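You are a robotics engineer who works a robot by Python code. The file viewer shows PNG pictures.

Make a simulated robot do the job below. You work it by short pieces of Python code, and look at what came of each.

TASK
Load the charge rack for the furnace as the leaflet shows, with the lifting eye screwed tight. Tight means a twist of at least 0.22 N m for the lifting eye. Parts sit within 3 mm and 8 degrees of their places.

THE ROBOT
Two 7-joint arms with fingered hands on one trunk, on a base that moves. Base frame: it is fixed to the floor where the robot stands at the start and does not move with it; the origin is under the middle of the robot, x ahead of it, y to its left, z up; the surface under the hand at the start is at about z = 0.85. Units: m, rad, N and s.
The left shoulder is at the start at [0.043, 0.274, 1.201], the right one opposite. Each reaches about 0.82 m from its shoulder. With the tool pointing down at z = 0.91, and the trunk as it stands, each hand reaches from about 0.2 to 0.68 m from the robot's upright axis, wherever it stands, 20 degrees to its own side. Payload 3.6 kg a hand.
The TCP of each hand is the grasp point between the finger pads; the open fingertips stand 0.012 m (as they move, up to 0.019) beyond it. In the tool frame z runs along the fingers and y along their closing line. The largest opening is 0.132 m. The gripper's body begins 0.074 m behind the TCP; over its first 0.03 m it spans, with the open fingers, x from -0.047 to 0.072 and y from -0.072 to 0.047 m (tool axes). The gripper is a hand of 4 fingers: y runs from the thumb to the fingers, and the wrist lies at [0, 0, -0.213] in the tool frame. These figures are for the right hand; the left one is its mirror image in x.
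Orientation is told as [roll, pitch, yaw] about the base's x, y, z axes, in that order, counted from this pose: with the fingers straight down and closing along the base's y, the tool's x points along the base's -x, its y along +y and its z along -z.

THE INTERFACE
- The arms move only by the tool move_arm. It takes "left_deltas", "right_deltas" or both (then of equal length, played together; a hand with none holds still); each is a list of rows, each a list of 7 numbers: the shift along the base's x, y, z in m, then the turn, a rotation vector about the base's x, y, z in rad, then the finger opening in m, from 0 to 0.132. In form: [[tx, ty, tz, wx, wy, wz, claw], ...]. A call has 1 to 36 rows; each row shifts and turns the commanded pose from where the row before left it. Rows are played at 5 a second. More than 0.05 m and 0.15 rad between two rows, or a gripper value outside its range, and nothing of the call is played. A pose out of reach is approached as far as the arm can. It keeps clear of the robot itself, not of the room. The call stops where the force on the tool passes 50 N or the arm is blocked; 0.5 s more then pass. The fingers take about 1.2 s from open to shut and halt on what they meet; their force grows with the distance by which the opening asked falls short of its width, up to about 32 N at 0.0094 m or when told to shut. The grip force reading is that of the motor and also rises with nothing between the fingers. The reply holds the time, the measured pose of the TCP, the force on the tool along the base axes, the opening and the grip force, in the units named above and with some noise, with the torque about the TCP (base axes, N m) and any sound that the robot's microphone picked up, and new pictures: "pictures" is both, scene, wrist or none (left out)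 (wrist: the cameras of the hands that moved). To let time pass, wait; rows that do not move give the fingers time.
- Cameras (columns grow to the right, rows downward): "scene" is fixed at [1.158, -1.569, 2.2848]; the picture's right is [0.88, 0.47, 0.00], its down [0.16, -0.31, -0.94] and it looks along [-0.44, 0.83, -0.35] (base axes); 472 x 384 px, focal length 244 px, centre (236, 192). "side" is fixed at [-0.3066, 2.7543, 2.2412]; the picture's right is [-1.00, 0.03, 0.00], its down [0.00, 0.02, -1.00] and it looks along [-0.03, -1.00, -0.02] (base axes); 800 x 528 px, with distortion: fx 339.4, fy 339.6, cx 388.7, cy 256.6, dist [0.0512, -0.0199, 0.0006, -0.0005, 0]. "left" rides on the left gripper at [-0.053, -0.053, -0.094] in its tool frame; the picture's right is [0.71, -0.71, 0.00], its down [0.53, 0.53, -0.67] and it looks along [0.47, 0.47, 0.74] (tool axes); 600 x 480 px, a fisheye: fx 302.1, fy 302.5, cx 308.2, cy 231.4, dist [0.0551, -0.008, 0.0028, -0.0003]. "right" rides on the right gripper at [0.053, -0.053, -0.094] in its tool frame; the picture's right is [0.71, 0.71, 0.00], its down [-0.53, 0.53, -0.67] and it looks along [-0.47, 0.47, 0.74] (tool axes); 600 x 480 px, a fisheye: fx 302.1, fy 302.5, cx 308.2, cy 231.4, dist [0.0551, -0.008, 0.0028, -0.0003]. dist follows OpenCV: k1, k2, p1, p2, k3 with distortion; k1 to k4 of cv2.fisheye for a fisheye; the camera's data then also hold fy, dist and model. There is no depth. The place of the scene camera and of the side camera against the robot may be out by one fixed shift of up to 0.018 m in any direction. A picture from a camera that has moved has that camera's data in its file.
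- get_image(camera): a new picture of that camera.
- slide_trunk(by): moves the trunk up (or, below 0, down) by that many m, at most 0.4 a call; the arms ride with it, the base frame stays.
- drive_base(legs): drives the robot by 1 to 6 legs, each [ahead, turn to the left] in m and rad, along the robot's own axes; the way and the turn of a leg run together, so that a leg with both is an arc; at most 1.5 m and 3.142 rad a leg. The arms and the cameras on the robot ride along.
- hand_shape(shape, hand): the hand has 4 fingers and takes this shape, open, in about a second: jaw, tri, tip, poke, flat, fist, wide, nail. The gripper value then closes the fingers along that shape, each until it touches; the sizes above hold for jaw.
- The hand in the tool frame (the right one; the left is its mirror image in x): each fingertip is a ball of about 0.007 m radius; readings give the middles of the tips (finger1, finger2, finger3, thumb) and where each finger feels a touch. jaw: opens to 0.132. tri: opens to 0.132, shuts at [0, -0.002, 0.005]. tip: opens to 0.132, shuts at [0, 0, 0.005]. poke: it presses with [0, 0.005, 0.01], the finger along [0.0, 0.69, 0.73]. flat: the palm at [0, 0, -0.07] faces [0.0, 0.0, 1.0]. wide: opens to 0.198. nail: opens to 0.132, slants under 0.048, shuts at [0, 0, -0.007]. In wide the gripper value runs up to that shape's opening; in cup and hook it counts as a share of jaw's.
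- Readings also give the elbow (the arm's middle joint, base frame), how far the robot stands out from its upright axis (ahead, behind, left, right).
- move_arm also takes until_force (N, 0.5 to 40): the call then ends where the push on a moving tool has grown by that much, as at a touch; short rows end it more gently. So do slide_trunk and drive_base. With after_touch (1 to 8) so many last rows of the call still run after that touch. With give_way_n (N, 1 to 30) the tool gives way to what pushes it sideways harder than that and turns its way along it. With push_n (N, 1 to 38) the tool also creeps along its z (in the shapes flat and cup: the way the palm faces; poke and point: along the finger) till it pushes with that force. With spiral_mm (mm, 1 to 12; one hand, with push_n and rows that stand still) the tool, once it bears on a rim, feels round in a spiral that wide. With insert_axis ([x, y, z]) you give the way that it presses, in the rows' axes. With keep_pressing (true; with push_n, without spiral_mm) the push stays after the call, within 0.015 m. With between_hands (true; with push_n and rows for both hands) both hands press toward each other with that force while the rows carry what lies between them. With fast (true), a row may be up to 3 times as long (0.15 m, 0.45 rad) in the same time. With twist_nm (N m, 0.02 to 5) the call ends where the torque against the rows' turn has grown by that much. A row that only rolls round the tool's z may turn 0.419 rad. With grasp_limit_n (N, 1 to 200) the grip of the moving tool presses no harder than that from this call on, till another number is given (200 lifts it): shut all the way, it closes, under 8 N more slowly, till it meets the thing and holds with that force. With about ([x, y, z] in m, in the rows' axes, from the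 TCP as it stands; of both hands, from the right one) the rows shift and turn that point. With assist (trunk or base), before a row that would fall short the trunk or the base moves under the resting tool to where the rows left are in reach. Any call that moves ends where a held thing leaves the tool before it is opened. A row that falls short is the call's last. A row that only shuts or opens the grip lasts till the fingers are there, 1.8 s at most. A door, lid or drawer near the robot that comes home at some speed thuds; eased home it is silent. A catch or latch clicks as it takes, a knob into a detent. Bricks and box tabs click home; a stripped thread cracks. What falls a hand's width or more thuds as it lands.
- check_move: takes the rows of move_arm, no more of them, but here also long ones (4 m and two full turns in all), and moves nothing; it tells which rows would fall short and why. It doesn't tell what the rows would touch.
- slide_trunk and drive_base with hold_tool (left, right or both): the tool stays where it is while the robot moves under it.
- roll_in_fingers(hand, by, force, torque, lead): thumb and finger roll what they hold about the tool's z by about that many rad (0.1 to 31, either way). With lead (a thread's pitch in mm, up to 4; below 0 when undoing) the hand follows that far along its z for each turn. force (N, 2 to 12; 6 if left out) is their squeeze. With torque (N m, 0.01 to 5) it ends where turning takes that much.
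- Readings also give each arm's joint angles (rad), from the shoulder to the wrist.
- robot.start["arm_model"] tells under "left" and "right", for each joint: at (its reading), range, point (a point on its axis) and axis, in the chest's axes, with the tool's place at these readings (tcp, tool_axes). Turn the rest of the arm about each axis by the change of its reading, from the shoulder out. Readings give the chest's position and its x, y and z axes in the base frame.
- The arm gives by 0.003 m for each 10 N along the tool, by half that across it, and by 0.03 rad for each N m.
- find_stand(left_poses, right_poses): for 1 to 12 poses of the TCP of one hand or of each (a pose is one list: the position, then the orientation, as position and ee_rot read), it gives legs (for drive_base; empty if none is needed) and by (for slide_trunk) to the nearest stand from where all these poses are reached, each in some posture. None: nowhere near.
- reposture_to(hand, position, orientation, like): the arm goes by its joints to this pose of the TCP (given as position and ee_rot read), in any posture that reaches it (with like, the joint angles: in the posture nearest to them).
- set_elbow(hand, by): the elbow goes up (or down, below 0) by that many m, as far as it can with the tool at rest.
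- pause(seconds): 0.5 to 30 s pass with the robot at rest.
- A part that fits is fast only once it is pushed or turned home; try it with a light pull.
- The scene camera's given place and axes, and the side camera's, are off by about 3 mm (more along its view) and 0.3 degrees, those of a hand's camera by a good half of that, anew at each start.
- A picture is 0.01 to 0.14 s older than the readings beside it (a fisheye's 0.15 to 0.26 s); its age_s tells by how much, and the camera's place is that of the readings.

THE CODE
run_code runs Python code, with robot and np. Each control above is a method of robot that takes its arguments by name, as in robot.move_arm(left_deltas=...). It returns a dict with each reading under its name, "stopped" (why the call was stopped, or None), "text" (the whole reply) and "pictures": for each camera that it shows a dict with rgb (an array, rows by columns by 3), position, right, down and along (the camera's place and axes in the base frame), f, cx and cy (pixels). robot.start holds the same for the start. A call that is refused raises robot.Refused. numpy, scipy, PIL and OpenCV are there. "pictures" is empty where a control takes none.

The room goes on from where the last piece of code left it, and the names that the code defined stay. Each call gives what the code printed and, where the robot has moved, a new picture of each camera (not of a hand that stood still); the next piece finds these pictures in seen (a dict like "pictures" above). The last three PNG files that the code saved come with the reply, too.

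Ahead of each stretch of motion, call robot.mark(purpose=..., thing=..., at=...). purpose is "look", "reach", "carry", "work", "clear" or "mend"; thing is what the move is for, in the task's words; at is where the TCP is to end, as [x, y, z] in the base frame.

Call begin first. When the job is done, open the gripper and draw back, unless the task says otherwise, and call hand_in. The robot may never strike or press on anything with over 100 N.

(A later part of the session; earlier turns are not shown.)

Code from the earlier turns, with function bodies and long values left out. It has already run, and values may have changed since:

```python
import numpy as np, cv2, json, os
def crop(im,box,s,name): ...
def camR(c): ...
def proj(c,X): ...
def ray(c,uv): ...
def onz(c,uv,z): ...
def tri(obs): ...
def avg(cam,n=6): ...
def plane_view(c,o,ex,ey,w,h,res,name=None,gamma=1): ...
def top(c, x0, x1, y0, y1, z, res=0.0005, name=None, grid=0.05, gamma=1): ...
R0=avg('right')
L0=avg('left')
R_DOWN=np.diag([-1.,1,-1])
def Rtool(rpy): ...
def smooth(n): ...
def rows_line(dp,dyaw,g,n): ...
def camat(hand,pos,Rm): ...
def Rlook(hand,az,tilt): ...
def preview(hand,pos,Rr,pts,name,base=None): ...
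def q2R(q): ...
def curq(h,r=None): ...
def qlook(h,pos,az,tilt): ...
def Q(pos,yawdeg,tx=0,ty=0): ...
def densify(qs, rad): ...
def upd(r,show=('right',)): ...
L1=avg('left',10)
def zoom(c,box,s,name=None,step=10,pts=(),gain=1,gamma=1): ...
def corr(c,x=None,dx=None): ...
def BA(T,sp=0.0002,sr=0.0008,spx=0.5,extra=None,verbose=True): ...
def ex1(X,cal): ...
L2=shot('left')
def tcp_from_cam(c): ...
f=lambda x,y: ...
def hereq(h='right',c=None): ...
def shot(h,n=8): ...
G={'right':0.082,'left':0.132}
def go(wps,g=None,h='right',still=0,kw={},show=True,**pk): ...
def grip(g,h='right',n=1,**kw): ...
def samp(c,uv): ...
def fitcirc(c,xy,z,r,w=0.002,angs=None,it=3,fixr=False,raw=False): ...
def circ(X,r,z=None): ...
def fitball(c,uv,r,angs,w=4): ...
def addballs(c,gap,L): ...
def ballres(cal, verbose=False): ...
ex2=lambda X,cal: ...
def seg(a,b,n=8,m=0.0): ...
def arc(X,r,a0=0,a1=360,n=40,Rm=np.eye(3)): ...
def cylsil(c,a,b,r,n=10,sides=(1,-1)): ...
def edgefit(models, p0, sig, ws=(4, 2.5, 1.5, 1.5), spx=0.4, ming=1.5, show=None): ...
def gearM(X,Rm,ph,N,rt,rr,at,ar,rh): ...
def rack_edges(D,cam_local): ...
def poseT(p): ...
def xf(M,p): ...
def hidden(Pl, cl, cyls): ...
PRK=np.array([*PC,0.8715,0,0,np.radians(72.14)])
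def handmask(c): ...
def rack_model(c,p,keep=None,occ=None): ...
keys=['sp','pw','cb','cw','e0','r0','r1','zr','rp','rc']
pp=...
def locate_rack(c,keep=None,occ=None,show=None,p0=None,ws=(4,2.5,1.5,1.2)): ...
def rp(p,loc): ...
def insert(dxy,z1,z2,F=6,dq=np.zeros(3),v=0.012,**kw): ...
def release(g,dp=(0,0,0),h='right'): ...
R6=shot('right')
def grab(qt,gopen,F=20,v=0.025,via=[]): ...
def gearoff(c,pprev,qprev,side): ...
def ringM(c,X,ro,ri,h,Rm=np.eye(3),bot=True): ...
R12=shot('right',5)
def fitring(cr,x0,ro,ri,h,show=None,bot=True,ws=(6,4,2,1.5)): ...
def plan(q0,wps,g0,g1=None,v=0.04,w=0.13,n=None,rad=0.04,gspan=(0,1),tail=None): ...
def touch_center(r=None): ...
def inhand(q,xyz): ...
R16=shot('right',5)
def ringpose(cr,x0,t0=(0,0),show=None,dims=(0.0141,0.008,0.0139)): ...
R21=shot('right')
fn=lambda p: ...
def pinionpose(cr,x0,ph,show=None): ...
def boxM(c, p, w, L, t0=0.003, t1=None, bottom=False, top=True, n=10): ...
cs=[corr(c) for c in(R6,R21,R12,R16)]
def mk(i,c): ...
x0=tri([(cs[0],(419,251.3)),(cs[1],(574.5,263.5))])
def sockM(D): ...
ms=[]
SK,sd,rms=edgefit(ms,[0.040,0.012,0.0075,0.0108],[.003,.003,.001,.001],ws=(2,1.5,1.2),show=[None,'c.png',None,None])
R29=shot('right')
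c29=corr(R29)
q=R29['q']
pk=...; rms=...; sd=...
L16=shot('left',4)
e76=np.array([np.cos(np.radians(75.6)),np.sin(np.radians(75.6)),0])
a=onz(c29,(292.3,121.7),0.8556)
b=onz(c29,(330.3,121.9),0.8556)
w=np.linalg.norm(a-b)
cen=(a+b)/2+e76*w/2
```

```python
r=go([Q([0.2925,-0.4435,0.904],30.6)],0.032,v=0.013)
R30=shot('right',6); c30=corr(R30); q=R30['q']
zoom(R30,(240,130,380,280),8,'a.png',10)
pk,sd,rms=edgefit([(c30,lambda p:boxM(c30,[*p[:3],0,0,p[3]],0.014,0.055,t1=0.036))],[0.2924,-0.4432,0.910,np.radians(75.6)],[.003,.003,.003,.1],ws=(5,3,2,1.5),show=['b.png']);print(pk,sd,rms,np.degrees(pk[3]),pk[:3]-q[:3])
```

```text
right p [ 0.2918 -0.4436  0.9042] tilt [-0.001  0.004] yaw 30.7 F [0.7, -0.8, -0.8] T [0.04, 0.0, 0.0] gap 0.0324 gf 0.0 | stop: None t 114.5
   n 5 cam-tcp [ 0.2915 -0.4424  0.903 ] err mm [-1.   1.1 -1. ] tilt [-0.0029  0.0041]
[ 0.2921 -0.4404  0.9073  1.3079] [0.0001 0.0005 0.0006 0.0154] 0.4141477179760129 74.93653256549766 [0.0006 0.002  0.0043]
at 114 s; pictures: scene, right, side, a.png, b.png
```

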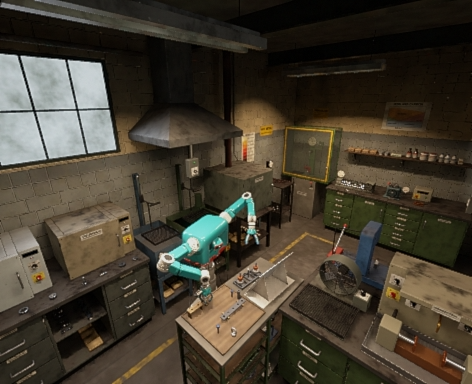

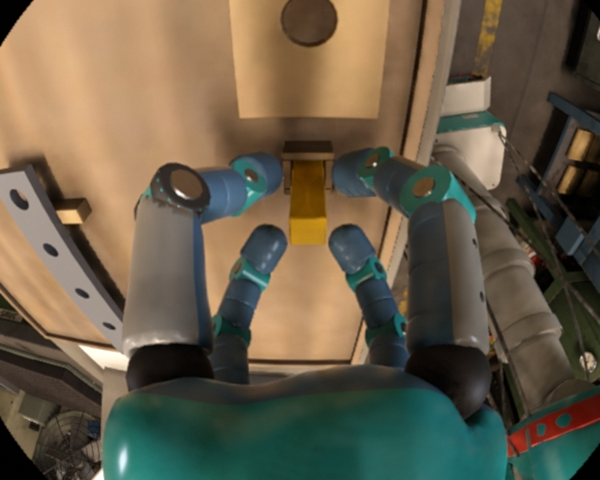

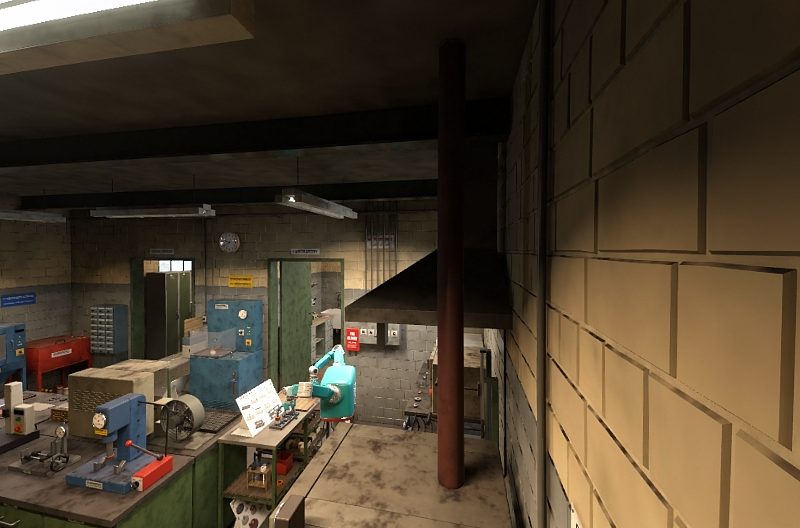

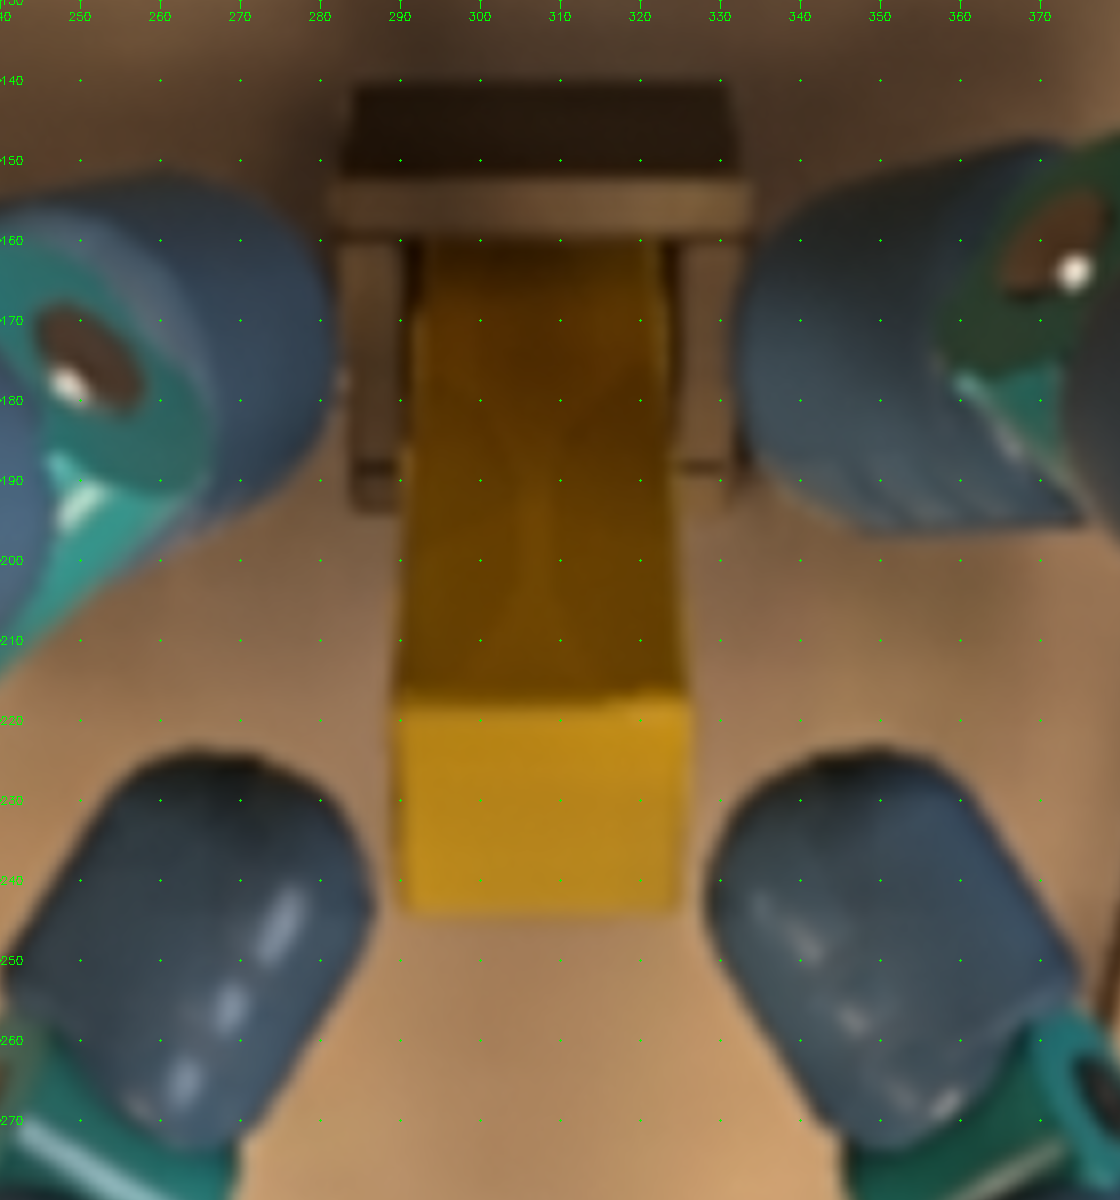

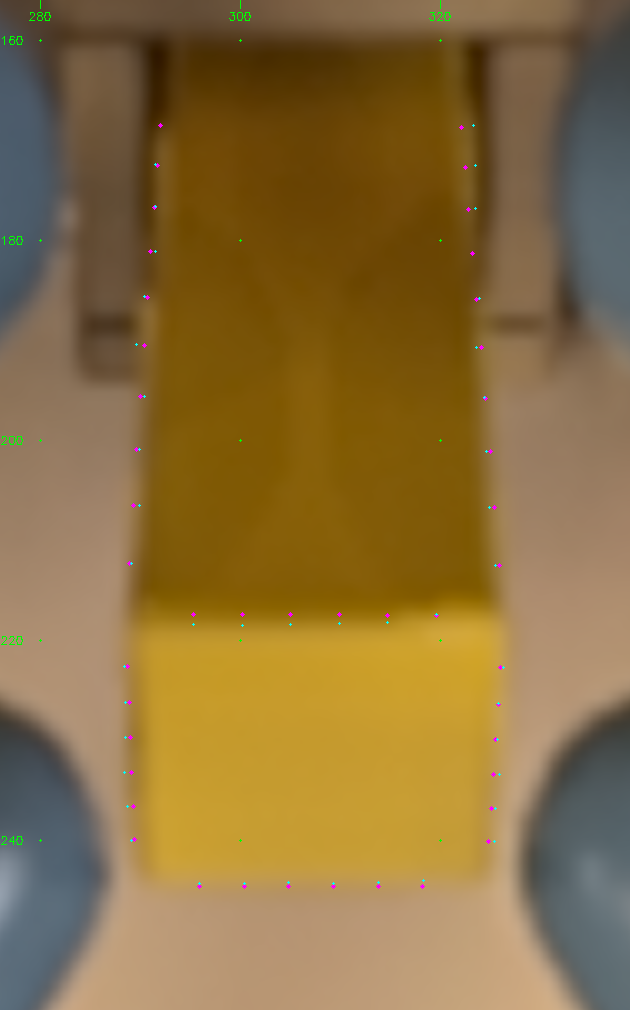

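```python
print(tri([(c29,(311.6,185.3)),(c30,(307.7,231.2))]))
print(tri([(c29,(311.3,121.8)),(c30,(307.6,140.4))]))
a=onz(c30,(284,140.4),0.8556);b=onz(c30,(331.2,140.4),0.8556);w=np.linalg.norm(a-b);cen=(a+b)/2+e76*w/2;print(w,cen,cen-q[:3])
assert np.linalg.norm((cen-q[:3])[:2])<0.0016
r=grip(0.0,n=3,grasp_limit_n=12); print(r.get('right_touch'))
R31=shot('right',6); c31=corr(R31); q=R31['q']
zoom(R31,(240,130,380,280),8,'a.png',10);
```

```text
(array([ 0.292 , -0.4427,  0.9096]), [array([1.4, 0.1]), array([-1.8, -0.1])])
(array([ 0.2896, -0.4509,  0.8482]), [array([1. , 0.1]), array([-1.3, -0.1])])
0.023343680633724644 [ 0.291  -0.4427  0.8556] [-0.0005 -0.0003 -0.0474]
right p [ 0.291  -0.443   0.9048] tilt [-0.002  0.003] yaw 30.8 F [1.0, -1.7, 0.0] T [-0.03, 0.01, 0.07] gap 0.0156 gf 12.1 | stop: None t 116.0
   tips [[0.0143, -0.0003, 0.005], [-0.0003, 0.0137, 0.0049], [-0.013, 0.0001, 0.0046], [0.0, -0.0135, 0.0046]]
[[0.01, 0.0018, 0.0047], [-0.0006, 0.0104, 0.0051], [-0.0096, -0.0009, 0.0051], [0.0023, -0.01, 0.0048]]
at 116 s; pictures: scene, right, side, a.png
```

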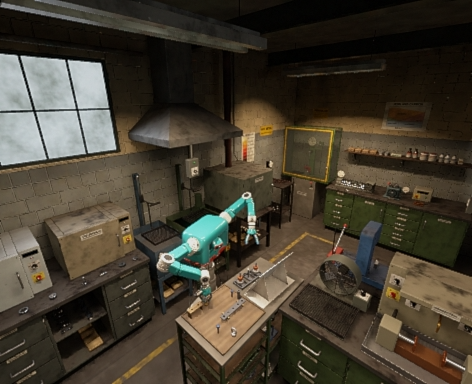

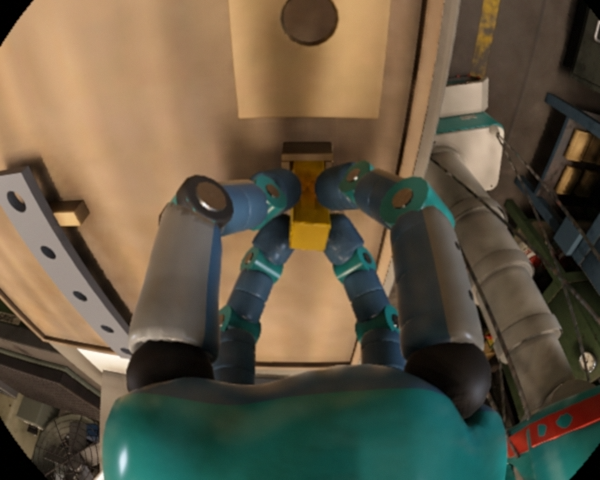

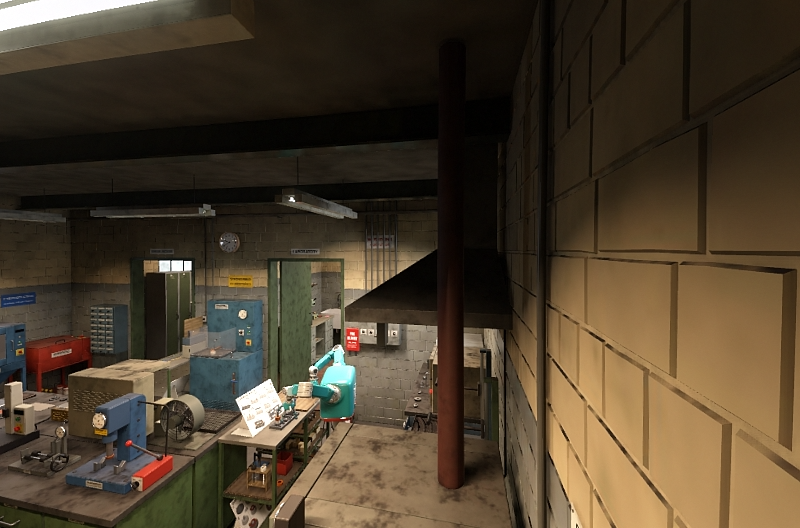

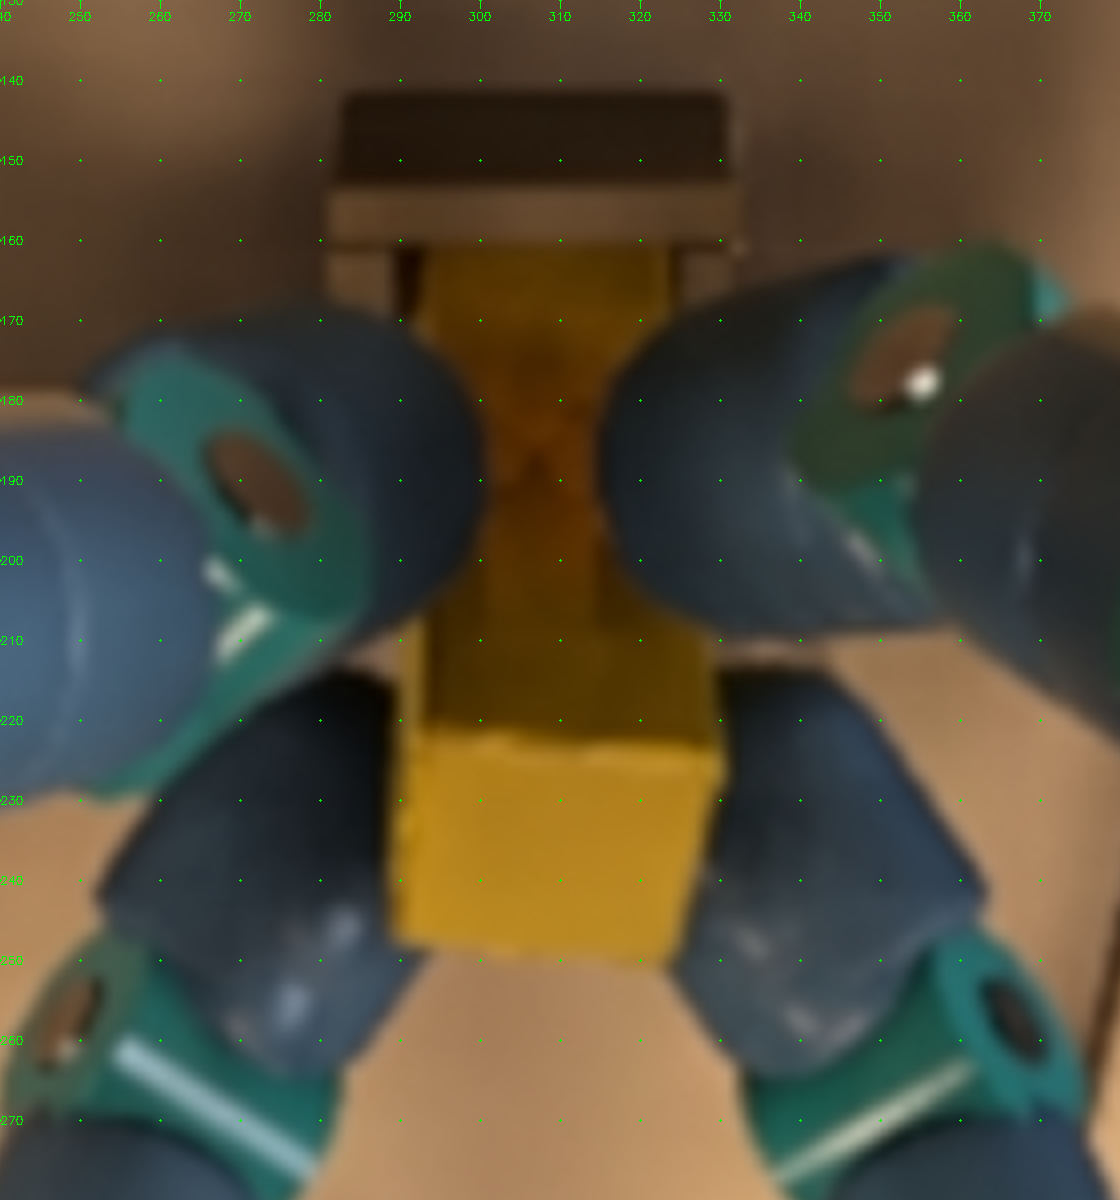

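```python
r=upd(robot.pause(seconds=0.6)); print(r['text']); 
R31b=shot('right',6)
def couponpose(cr,x0,show=None,bottom=False,L=0.055,t1=None,ws=(5,3,2,1.5),sig=[.002,.002,.001,.03,.03,.15]):
    c=corr(cr); x0=np.array(x0,float)
    def fn(p):
        X,Rm=poseT(p); h=0.007; C=[(h,h),(-h,h),(-h,-h),(h,-h)]
        return xf(np.vstack([seg([*C[i],0],[*C[(i+1)%4],0],7,0.15) for i in range(4)]),p)
    p,sd,rms=edgefit([(c,fn)],x0,sig,ws=ws,show=[show]); print('coupon',p,'yaw %.1f'%np.degrees(p[5]),'rms %.2f'%rms,'rel',p[:3]-cr['q'][:3]); return p
for cr in(R31,R31b): pk=couponpose(cr,[*cr['q'][:2],0.9105,0,0,np.radians(82)],'a.png')
```

```text
right p [ 0.291  -0.443   0.9047] tilt [-0.002  0.003] yaw 30.9 F [1.1, -1.1, 0.3] T [0.0, 0.03, 0.05] gap 0.0155 gf 11.6 | stop: None t 116.6
clock: 116.6
left_position: [0.3496, 0.2308, 1.04]
left_ee_rot: [0.299, 0.288, 2.874]
left_wrist_force: [1.2, 0.7, 0.7]
left_mean force: [0.02, 0.24, 0.03]
left_torque: [0.04, -0.01, -0.03]
left_finger_gap: 0.1318
left_grasp_force: 0.0
left_shape: jaw
left_fingertips: [[-0.0727, -0.0005, 0.0048], [-0.0008, 0.0739, 0.0046], [0.0732, -0.0009, 0.0064], [-0.0002, -0.0734, 0.0047]]
left_joint angles: [2.14, 1.539, -2.08, 2.4, -1.295, 0.775, 2.335]
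left_elbow: [0.156, 0.5291, 1.3342]
right_position: [0.291, -0.443, 0.9047]
right_ee_rot: [0.0, 0.004, 0.539]
right_wrist_force: [1.1, -1.1, 0.3]
right_mean force: [0.49, -1.03, 0.14]
right_torque: [0.0, 0.03, 0.05]
right_finger_gap: 0.0155
right_grasp_force: 11.6
right_shape: jaw
right_fingertips: [[0.0143, -0.0003, 0.005], [-0.0003, 0.0137, 0.0049], [-0.013, 0.0001, 0.0046], [0.0, -0.0135, 0.0046]]
right_touch: [[0.0107, 0.0027, 0.0052], [-0.0014, 0.0096, 0.0057], [-0.0091, -0.0014, 0.0047], [0.0023, -0.0101, 0.0049]]
right_joint angles: [0.908, 1.84, -1.279, 2.279, -1.609, 1.089, 1.724]
right_elbow: [0.079, -0.5808, 1.2548]
trunk travel left (down, up): [-0.448, 0.228]
robot x, y, heading: [0.0006, 0.0012, 0.0]
stands out: [0.429, 0.254, 0.605, 0.657]
chest position: [0.006, 0.0002, 1.1706]
chest axes: [[0.9998, 0.0, -0.0221], [0.0, 1.0, 0.0002], [0.0221, -0.0002, 0.9998]]
coupon [ 0.292  -0.4435  0.9142 -0.0512  0.0255  1.22  ] yaw 69.9 rms 0.20 rel [-0.0004 -0.0009  0.0103]
coupon [ 0.2917 -0.4431  0.9137 -0.0398  0.0102  1.1913] yaw 68.3 rms 0.20 rel [-0.0007 -0.0005  0.0098]
at 117 s; pictures: scene, side, a.png
```

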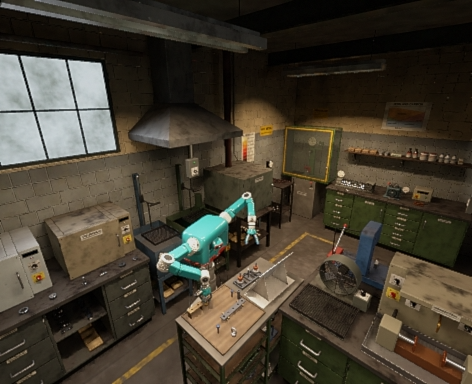

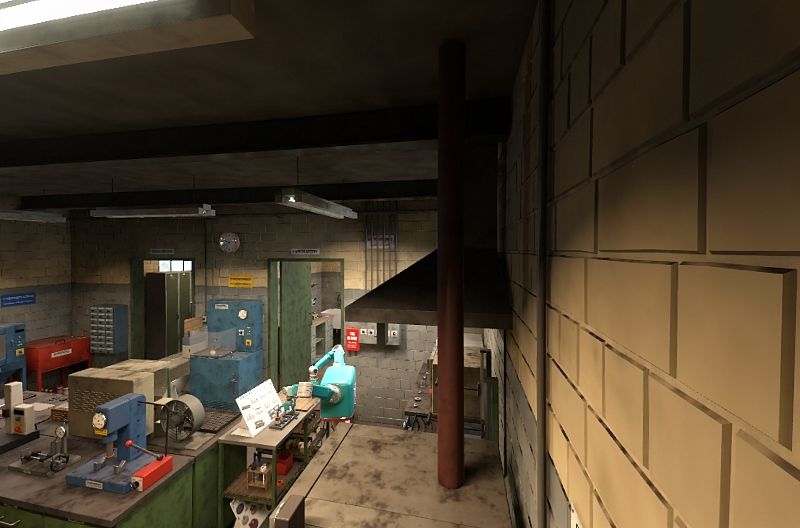

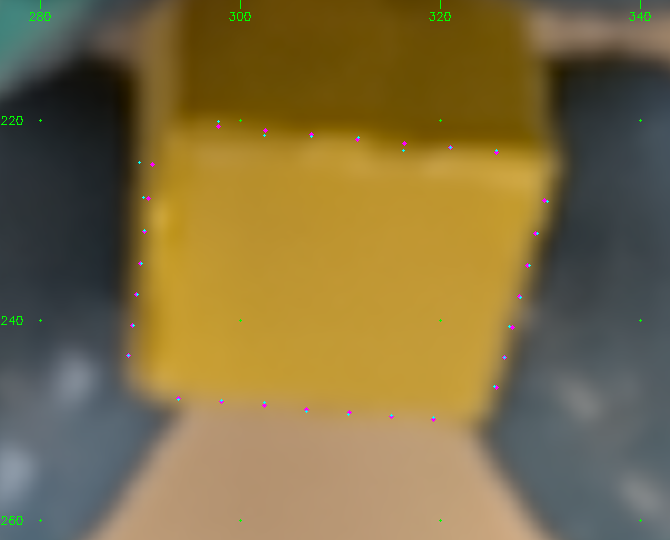

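```python
SP=rp(PRK,[0,0.040,0.012]); print(SP)
q=hereq()
for yw in(-18,162):
    wps=[Q([q[0],q[1],0.99],-18),Q([SP[0]-0.02,SP[1]-0.06,1.03],yw),Q([*SP[:2],1.0],yw),Q([*SP[:2],0.925],yw)]
    rows=plan(q,wps,0.0,w=0.145,rad=0.03)
    print(yw,len(rows),robot.check_move(right_deltas=rows[:36])['text'])
```

```text
[ 0.4067 -0.0286  0.8835]
-18 22 every row is in reach
right fingertips at the last pose, as now bent (base frame): [[0.392, -0.024, 0.921], [0.41, -0.015, 0.921], [0.418, -0.032, 0.921], [0.401, -0.041, 0.921]]
162 33 every row is in reach
right fingertips at the last pose, as now bent (base frame): [[0.418, -0.033, 0.92], [0.4, -0.042, 0.92], [0.392, -0.024, 0.92], [0.409, -0.016, 0.92]]
at 117 s; pictures: scene, side
```

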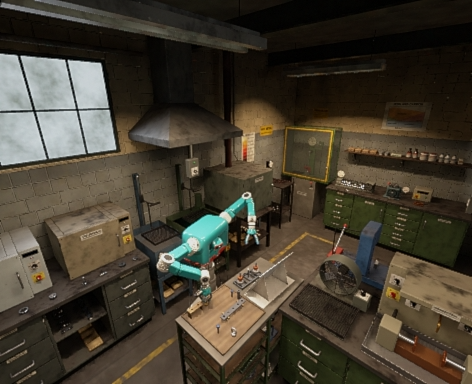

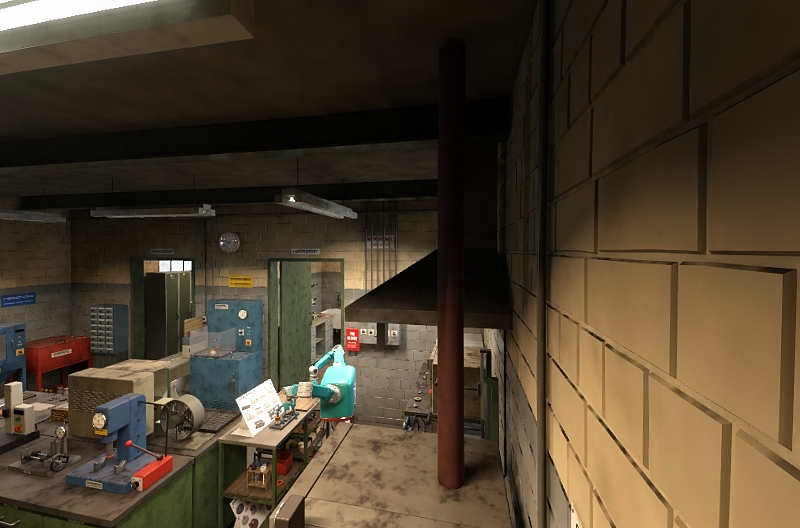

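```python
robot.mark(purpose='mend',thing='yellow test coupon',at=[0.2922,-0.443,0.908])
release(0.032)
q=hereq()
r=go([Q([q[0],q[1],0.925],20),Q([0.2922,-0.443,0.94],-17)],0.06,v=0.02,w=0.14,rad=0.01,gspan=(0.5,1))
r=upd(robot.hand_shape(shape='tip',hand='right')); print(r['right_fingertips']); G['right']=0.132
R32=shot('right',6); c32=corr(R32); q=R32['q']
zoom(R32,(240,110,380,250),8,'a.png',10);
```

```text
right p [ 0.2909 -0.4426  0.9052] tilt [-0.002  0.003] yaw 30.8 F [0.3, 0.1, -0.1] T [0.01, -0.02, -0.02] gap 0.0317 gf 0.1 | stop: None t 117.9
right p [ 0.2908 -0.444   0.9406] tilt [-0.002 -0.003] yaw -16.9 F [-0.1, -1.0, -0.2] T [-0.01, 0.03, 0.02] gap 0.0594 gf 0.1 | stop: None t 119.9
   n 8 cam-tcp [ 0.2923 -0.4433  0.9397] err mm [ 0.1 -0.3 -0.3] tilt [-0.0037  0.0002]
right p [ 0.2907 -0.4442  0.9404] tilt [-0.001 -0.001] yaw -16.8 F [0.1, 0.2, 0.1] T [0.04, 0.03, 0.0] gap 0.1316 gf 0.1 | stop: None t 120.8
[[0.0922, -0.0001, -0.0056], [0.0002, 0.0722, 0.0064], [-0.0893, 0.0, -0.004], [0.0006, -0.0721, 0.0054]]
at 121 s; pictures: scene, right, side, a.png
```

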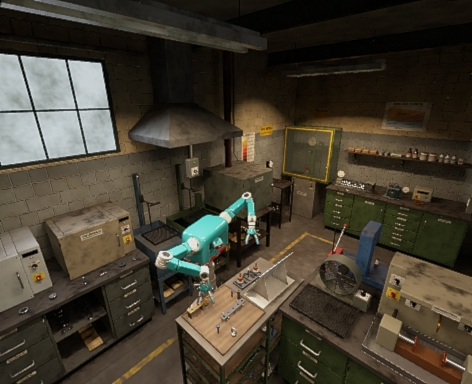

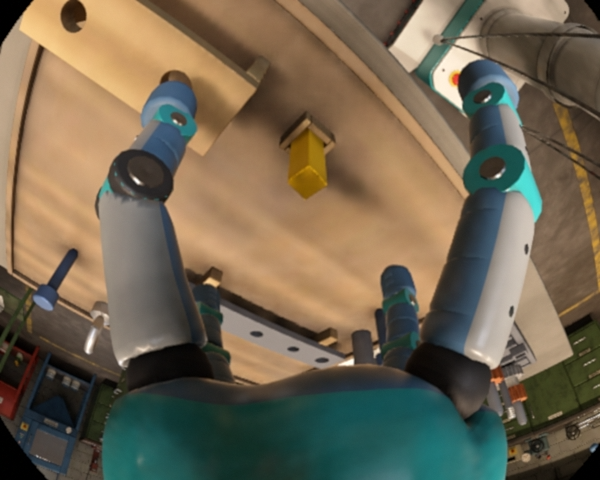

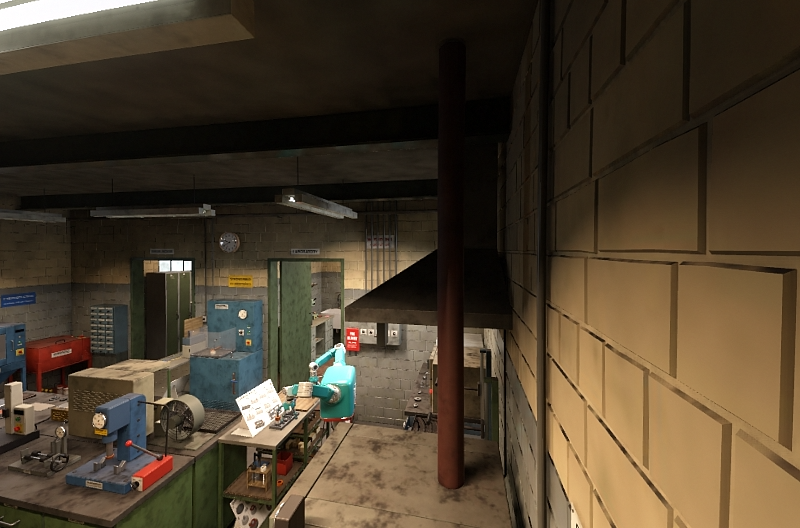

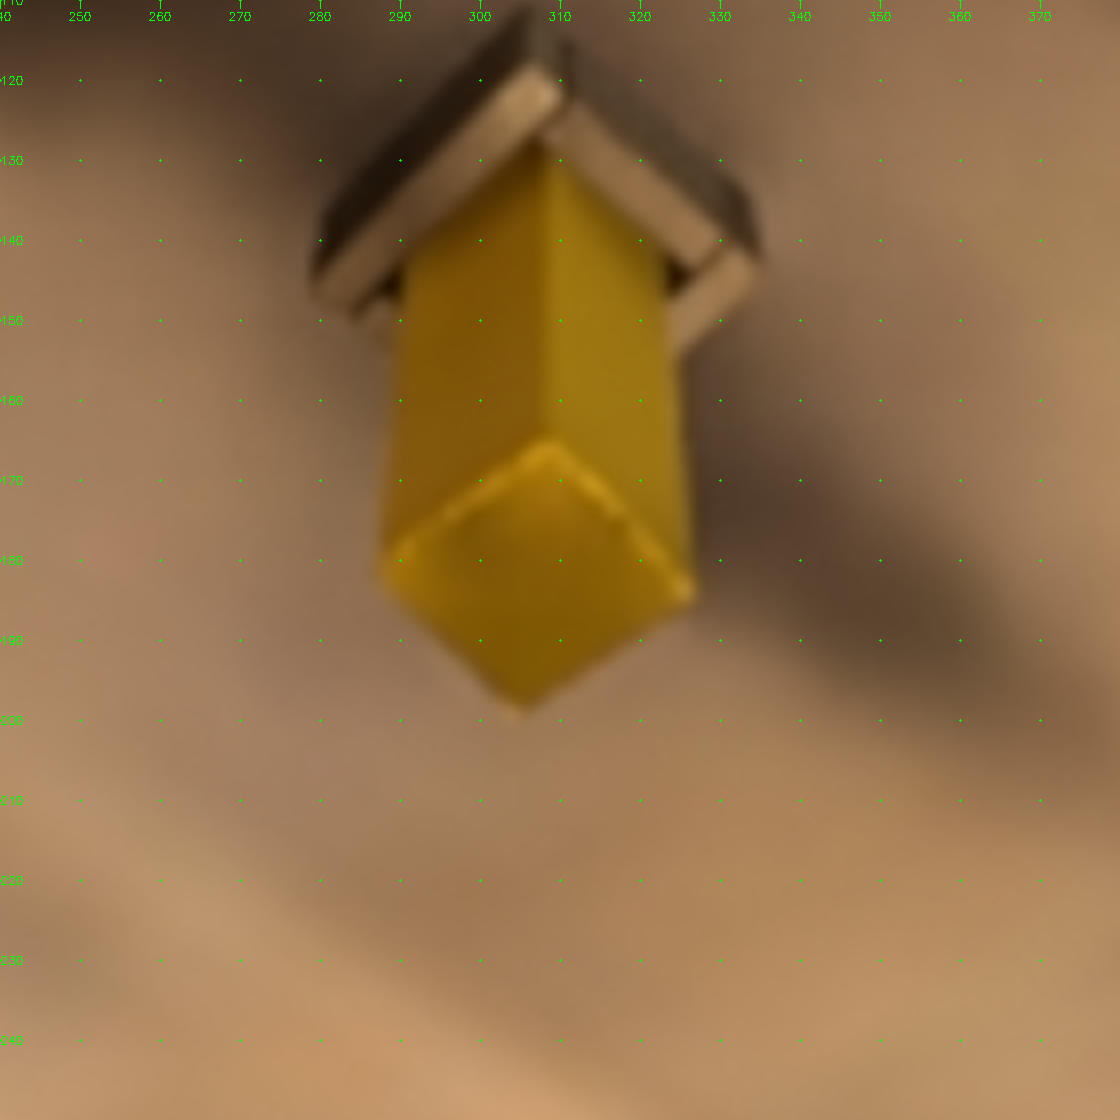

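```python
pk,sd,rms=edgefit([(c32,lambda p:boxM(c32,p,0.014,0.055,t1=0.034))],[*onz(c32,(307,182.5),0.910),0,0,np.radians(68)],[.003,.003,.002,.02,.02,.1],ws=(3,2,1.5),show=['b.png']);print(pk,sd,rms,np.degrees(pk[5]),pk[:3]-q[:3])
print(onz(c32,(307,182.5),0.910))
Rt=q2R(q).as_matrix()@R_DOWN; o=Rt.T@(c32['position']-q[:3])
for uv in((492,167),(483,97)):
    d=Rt.T@ray(c32,uv); t=(-0.009-o[1])/d[1]; print('joint in tool frame',o+t*d)
```

```text
[ 0.2947 -0.4425  0.9081  0.0379 -0.058   1.1679] [0.0004 0.0002 0.0006 0.0084 0.0153 0.0163] 0.2250488317880291 66.91343703018765 [ 0.0025  0.001  -0.0314]
[ 0.2935 -0.443   0.91  ]
joint in tool frame [ 0.0612 -0.009  -0.0427]
joint in tool frame [ 0.0723 -0.009  -0.0197]
at 121 s; pictures: b.png
```

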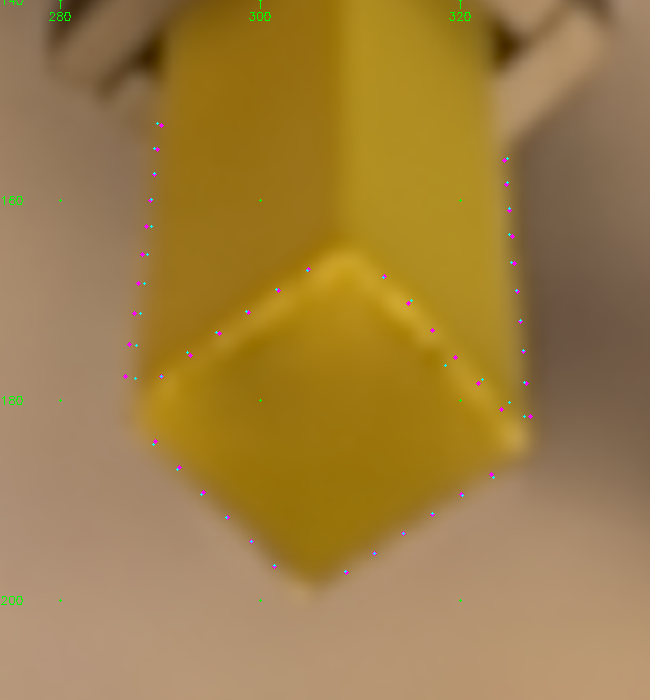

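```python
q=hereq(); qa=Q([0.2932,-0.443,0.931],-20.5); qb=Q([0.2932,-0.443,0.9068],-20.5)
rows=plan(q,[qa],0.11,0.032,n=4,v=0.01,tail=[1])+plan(qa,[qb],0.032,0.030,v=0.007)
r=upd(robot.move_arm(right_deltas=rows)); G['right']=0.030; print(r['right_fingertips'])
R33=shot('right',6); c33=corr(R33); q=R33['q']; print(q)
pk,sd,rms=edgefit([(c33,lambda p:boxM(c33,[*p[:3],0,0,p[3]],0.0136,0.055,t0=0.016,t1=0.034))],[0.2932,-0.443,0.910,np.radians(67)],[.003,.003,.001,.1],ws=(5,3,2,1.5),show=['b.png']);print(pk,sd,rms,np.degrees(pk[3]),pk[:3]-q[:3])
print('tool frame',(q2R(q).as_matrix()@R_DOWN).T@(pk[:3]-q[:3]))
zoom(R33,(240,120,380,260),8,'a.png',10);
```

```text
right p [ 0.2914 -0.4439  0.9073] tilt [ 0.001 -0.006] yaw -20.7 F [0.6, 0.2, 0.5] T [0.01, 0.0, 0.02] gap 0.0308 gf 0.0 | stop: None t 123.3
[[0.0953, -0.0005, -0.009], [-0.0007, 0.02, 0.0042], [-0.0916, 0.0013, -0.0063], [-0.0008, -0.0226, 0.005]]
[ 0.2923 -0.443   0.9063  0.0015 -0.0037 -0.3594]
[ 0.2932 -0.4429  0.91    1.2838] [0.0003 0.0001 0.0004 0.0178] 0.2594757656942874 73.55573098943314 [0.0009 0.0001 0.0037]
tool frame [-0.0008  0.0004 -0.0037]
at 123 s; pictures: scene, right, side, b.png, a.png
```

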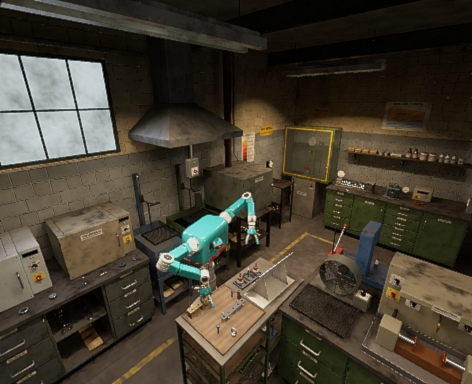

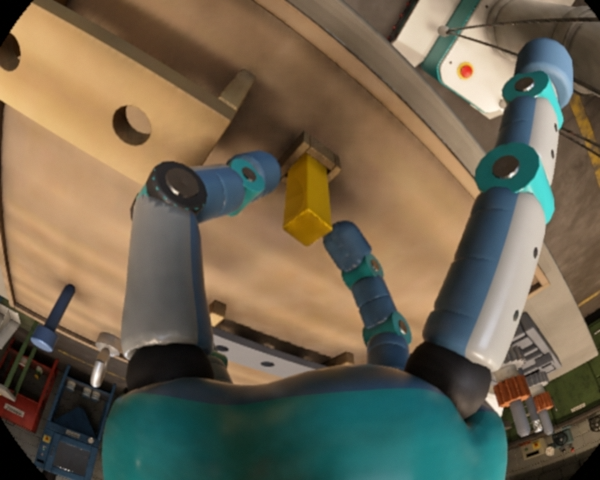

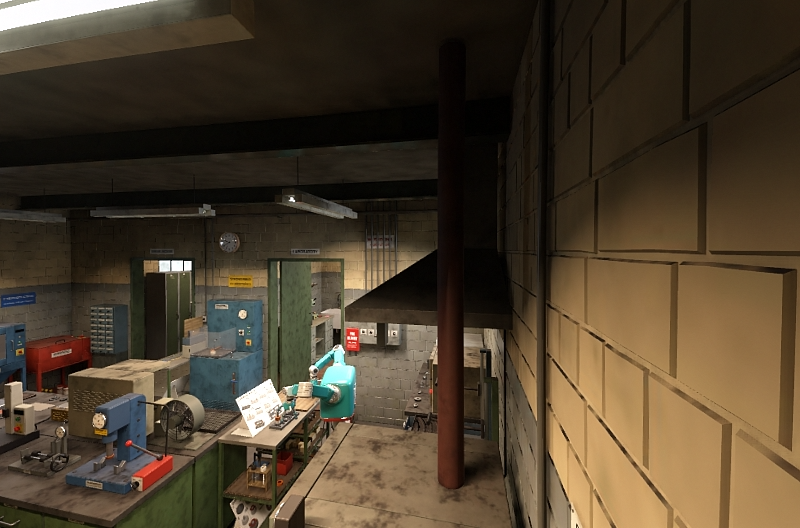

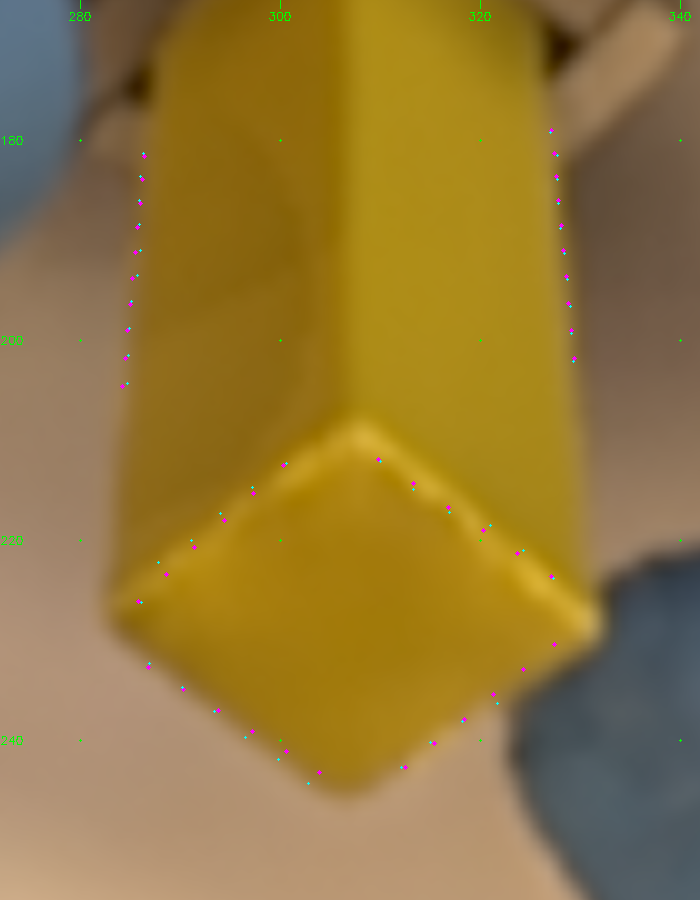

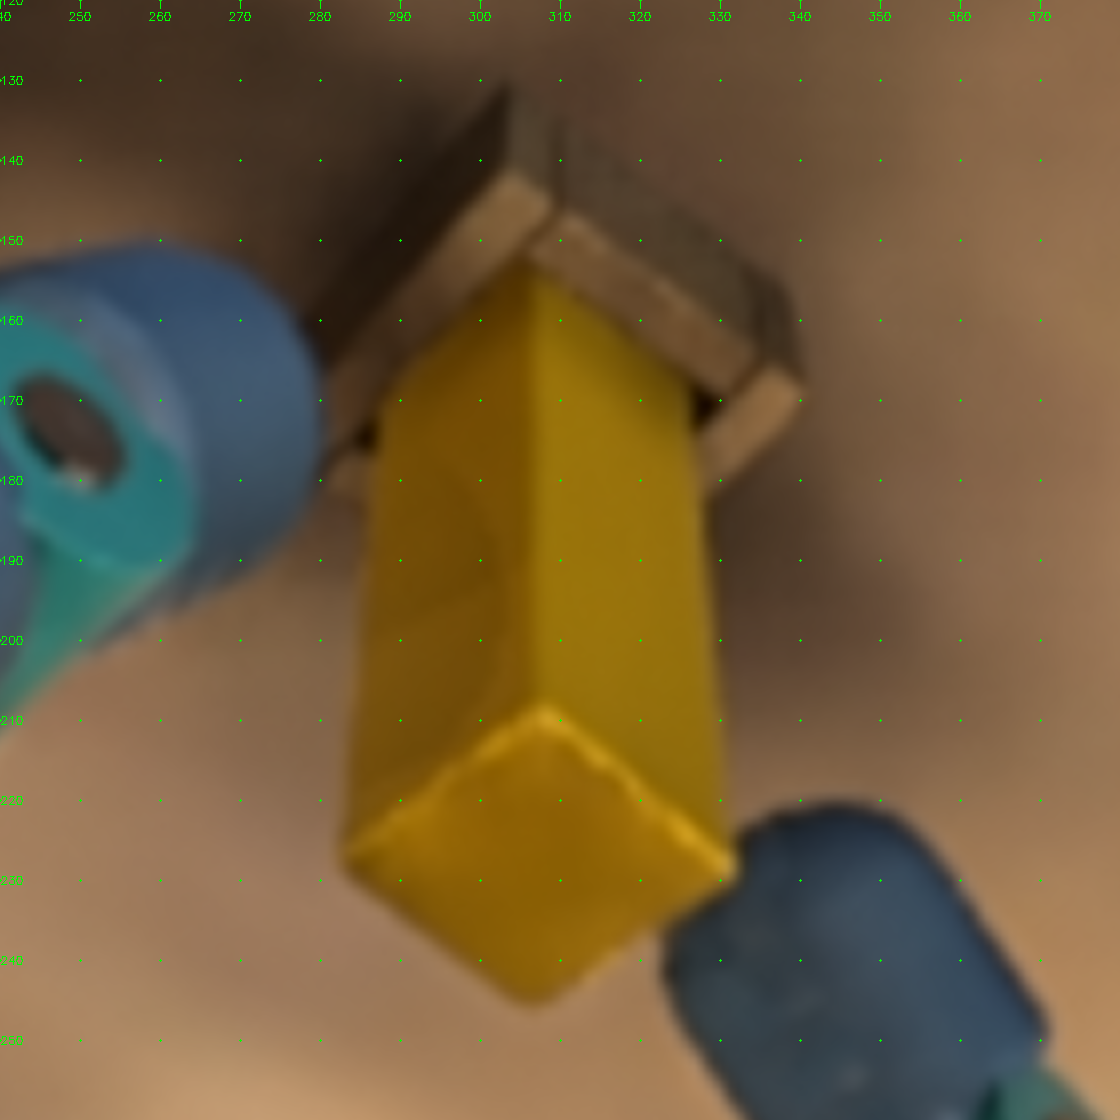

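```python
r=grip(0.0,n=3,grasp_limit_n=14); print(r.get('right_touch'))
assert r.get('right_touch') and r['right_touch'][1] and r['right_touch'][3]
robot.mark(purpose='carry',thing='yellow test coupon',at=[0.4067,-0.0286,0.923])
q=hereq(); a=q.copy(); a[2]+=0.022
r=go([a],v=0.008); print(r.get('right_touch'))
R34=shot('right',6); c34=corr(R34); q=R34['q']
zoom(R34,(240,120,380,260),8,'a.png',10);
```

```text
right p [ 0.2916 -0.4441  0.907 ] tilt [ 0.001 -0.006] yaw -20.7 F [-0.9, -0.2, 0.5] T [-0.03, 0.01, 0.01] gap 0.0085 gf 14.1 | stop: None t 125.0
   tips [[0.0858, 0.0002, -0.0017], [-0.0002, 0.0107, 0.0051], [-0.0868, 0.0003, -0.0006], [-0.0002, -0.0102, 0.0047]]
[None, [-0.0003, 0.0073, 0.0049], None, [0.0006, -0.0072, 0.0049]]
right p [ 0.2917 -0.4412  0.9313] tilt [ 0.    -0.008] yaw -20.7 F [-1.0, -0.1, -0.8] T [0.01, 0.03, -0.01] gap 0.0085 gf 14.2 | stop: None t 126.4
   n 5 cam-tcp [ 0.2921 -0.442   0.9299] err mm [-0.4  1.2  1.9] tilt [-0.0001 -0.0057]
[None, [0.0003, 0.0069, 0.0046], None, [-0.0004, -0.0063, 0.0051]]
at 126 s; pictures: scene, right, side, a.png
```

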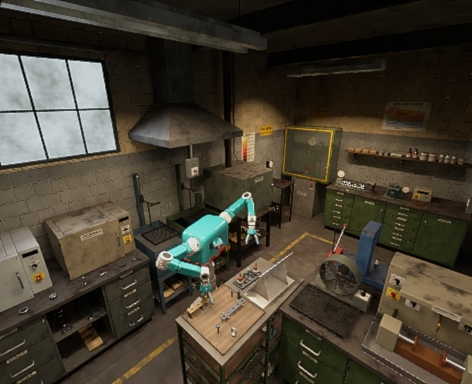

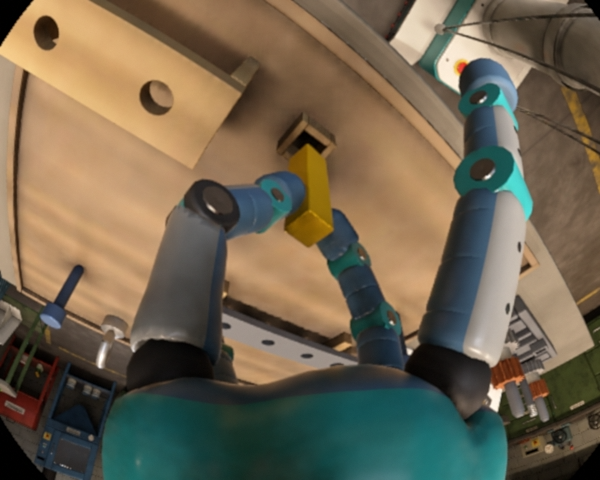

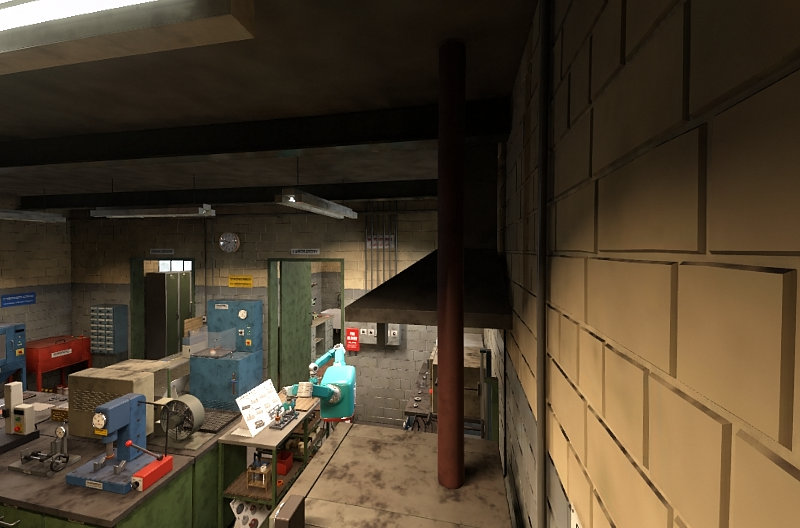

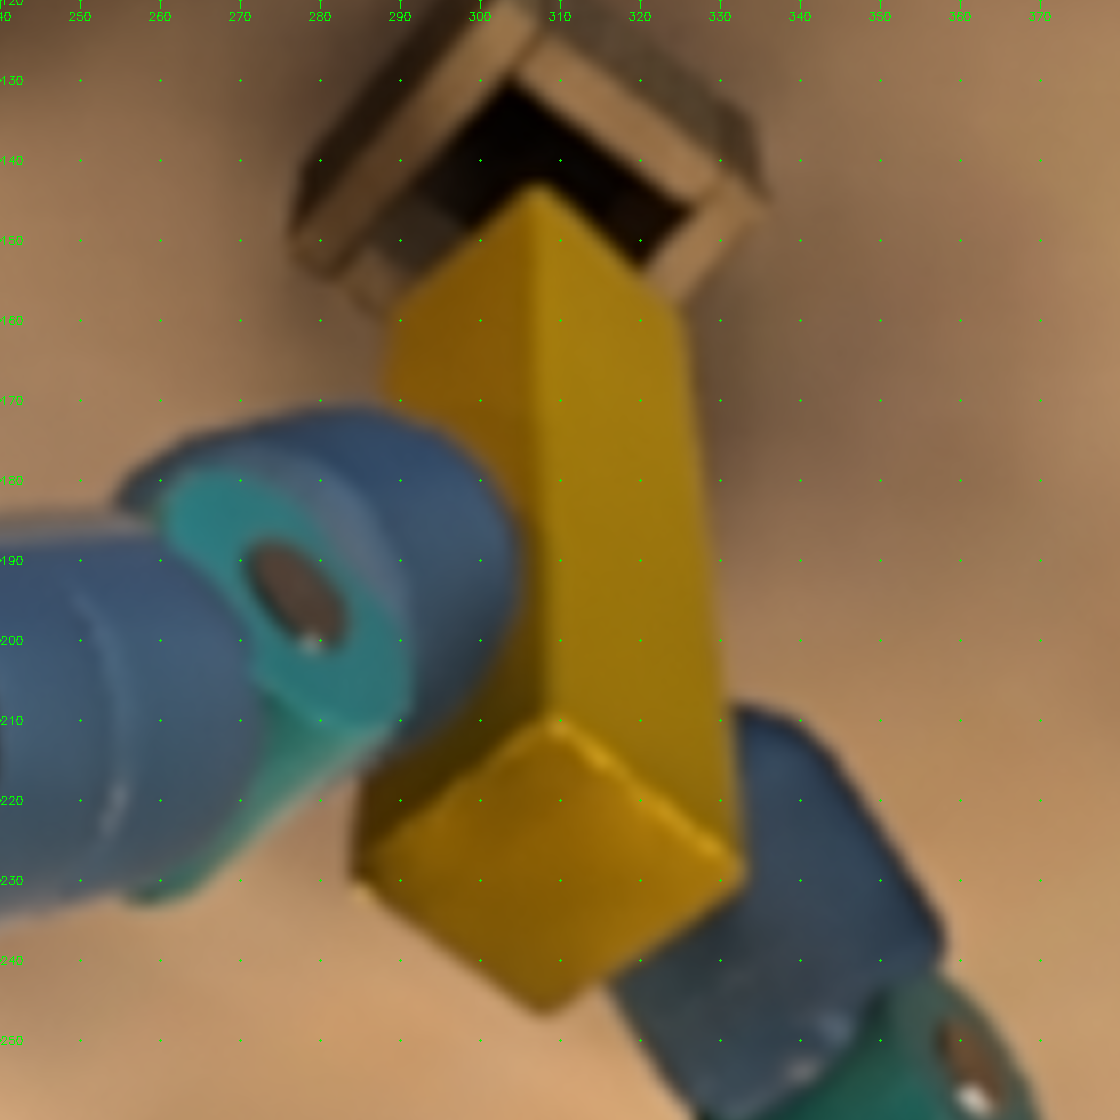

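```python
def coupM(c,p,w,L):
    X,Rm=poseT(p); h=w/2; cl=Rm.T@(np.asarray(c['position'])-X)
    C=[(h,h),(-h,h),(-h,-h),(h,-h)]; Nn=[(0,1),(-1,0),(0,-1),(1,0)]; vis=[np.dot(nn,cl[:2])>h for nn in Nn]; E=[]
    for i in range(4):
        a,b=C[i],C[(i+1)%4]
        if not vis[i]: E.append(seg([*a,0],[*b,0],7,0.15))
        else: E.append(seg([*a,-L],[*b,-L],9,0.15))
        if vis[i]!=vis[i-1]:
            right=proj(c,X+Rm@np.array([*a,0]))[0]>proj(c,X)[0]
            E.append(seg([*a,-0.003],[*a,-L+0.003],14) if right else seg([*a,-L+0.012],[*a,-L+0.002],5))
        if vis[i] and vis[i-1]: E.append(seg([*a,-0.025],[*a,-L+0.003],8))
    return xf(np.vstack(E),p)
x0=[*(q[:3]+[0.0005,0,0.0037]),0,0,q[5]+np.pi/2]
pk,sd,rms=edgefit([(c34,lambda p:coupM(c34,p[:6],p[6],p[7]))],x0+[0.014,0.0545],[.001,.001,.001,.01,.01,.1,.0005,.002],ws=(4,2.5,1.5),show=['b.png']);print(pk,sd,rms,np.degrees(pk[5]-q[5]),pk[:3]-q[:3])
CW,CL=pk[6:8]; krel=(pk[:3]-q[:3],pk[5]-q[5])
ywS=np.degrees(PRK[5]-krel[1]); print(ywS)
wps=[Q([q[0],q[1],1.0],-20.6),Q([0.33,-0.12,1.01],-19),Q([*SP[:2],1.005],ywS),Q([*SP[:2],0.944],ywS)]
rows=plan(q,wps,0.0,rad=[0.05,0.08,0.022],v=0.035); print(len(rows),robot.check_move(right_deltas=rows)['text'])
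```

```text
[ 0.2931 -0.4412  0.9343 -0.011  -0.0011  1.2129  0.0135  0.0562] [0.0008 0.0004 0.001  0.0048 0.0086 0.0084 0.0002 0.0011] 0.1870237064873274 90.18993507404886 [0.001  0.0008 0.0044]
-18.049935074048854
20 every row is in reach
right fingertips at the last pose, as now bent (base frame): [[0.331, -0.005, 0.941], [0.41, -0.02, 0.939], [0.486, -0.055, 0.944], [0.403, -0.04, 0.939]]
at 126 s; pictures: scene, side, b.png
```

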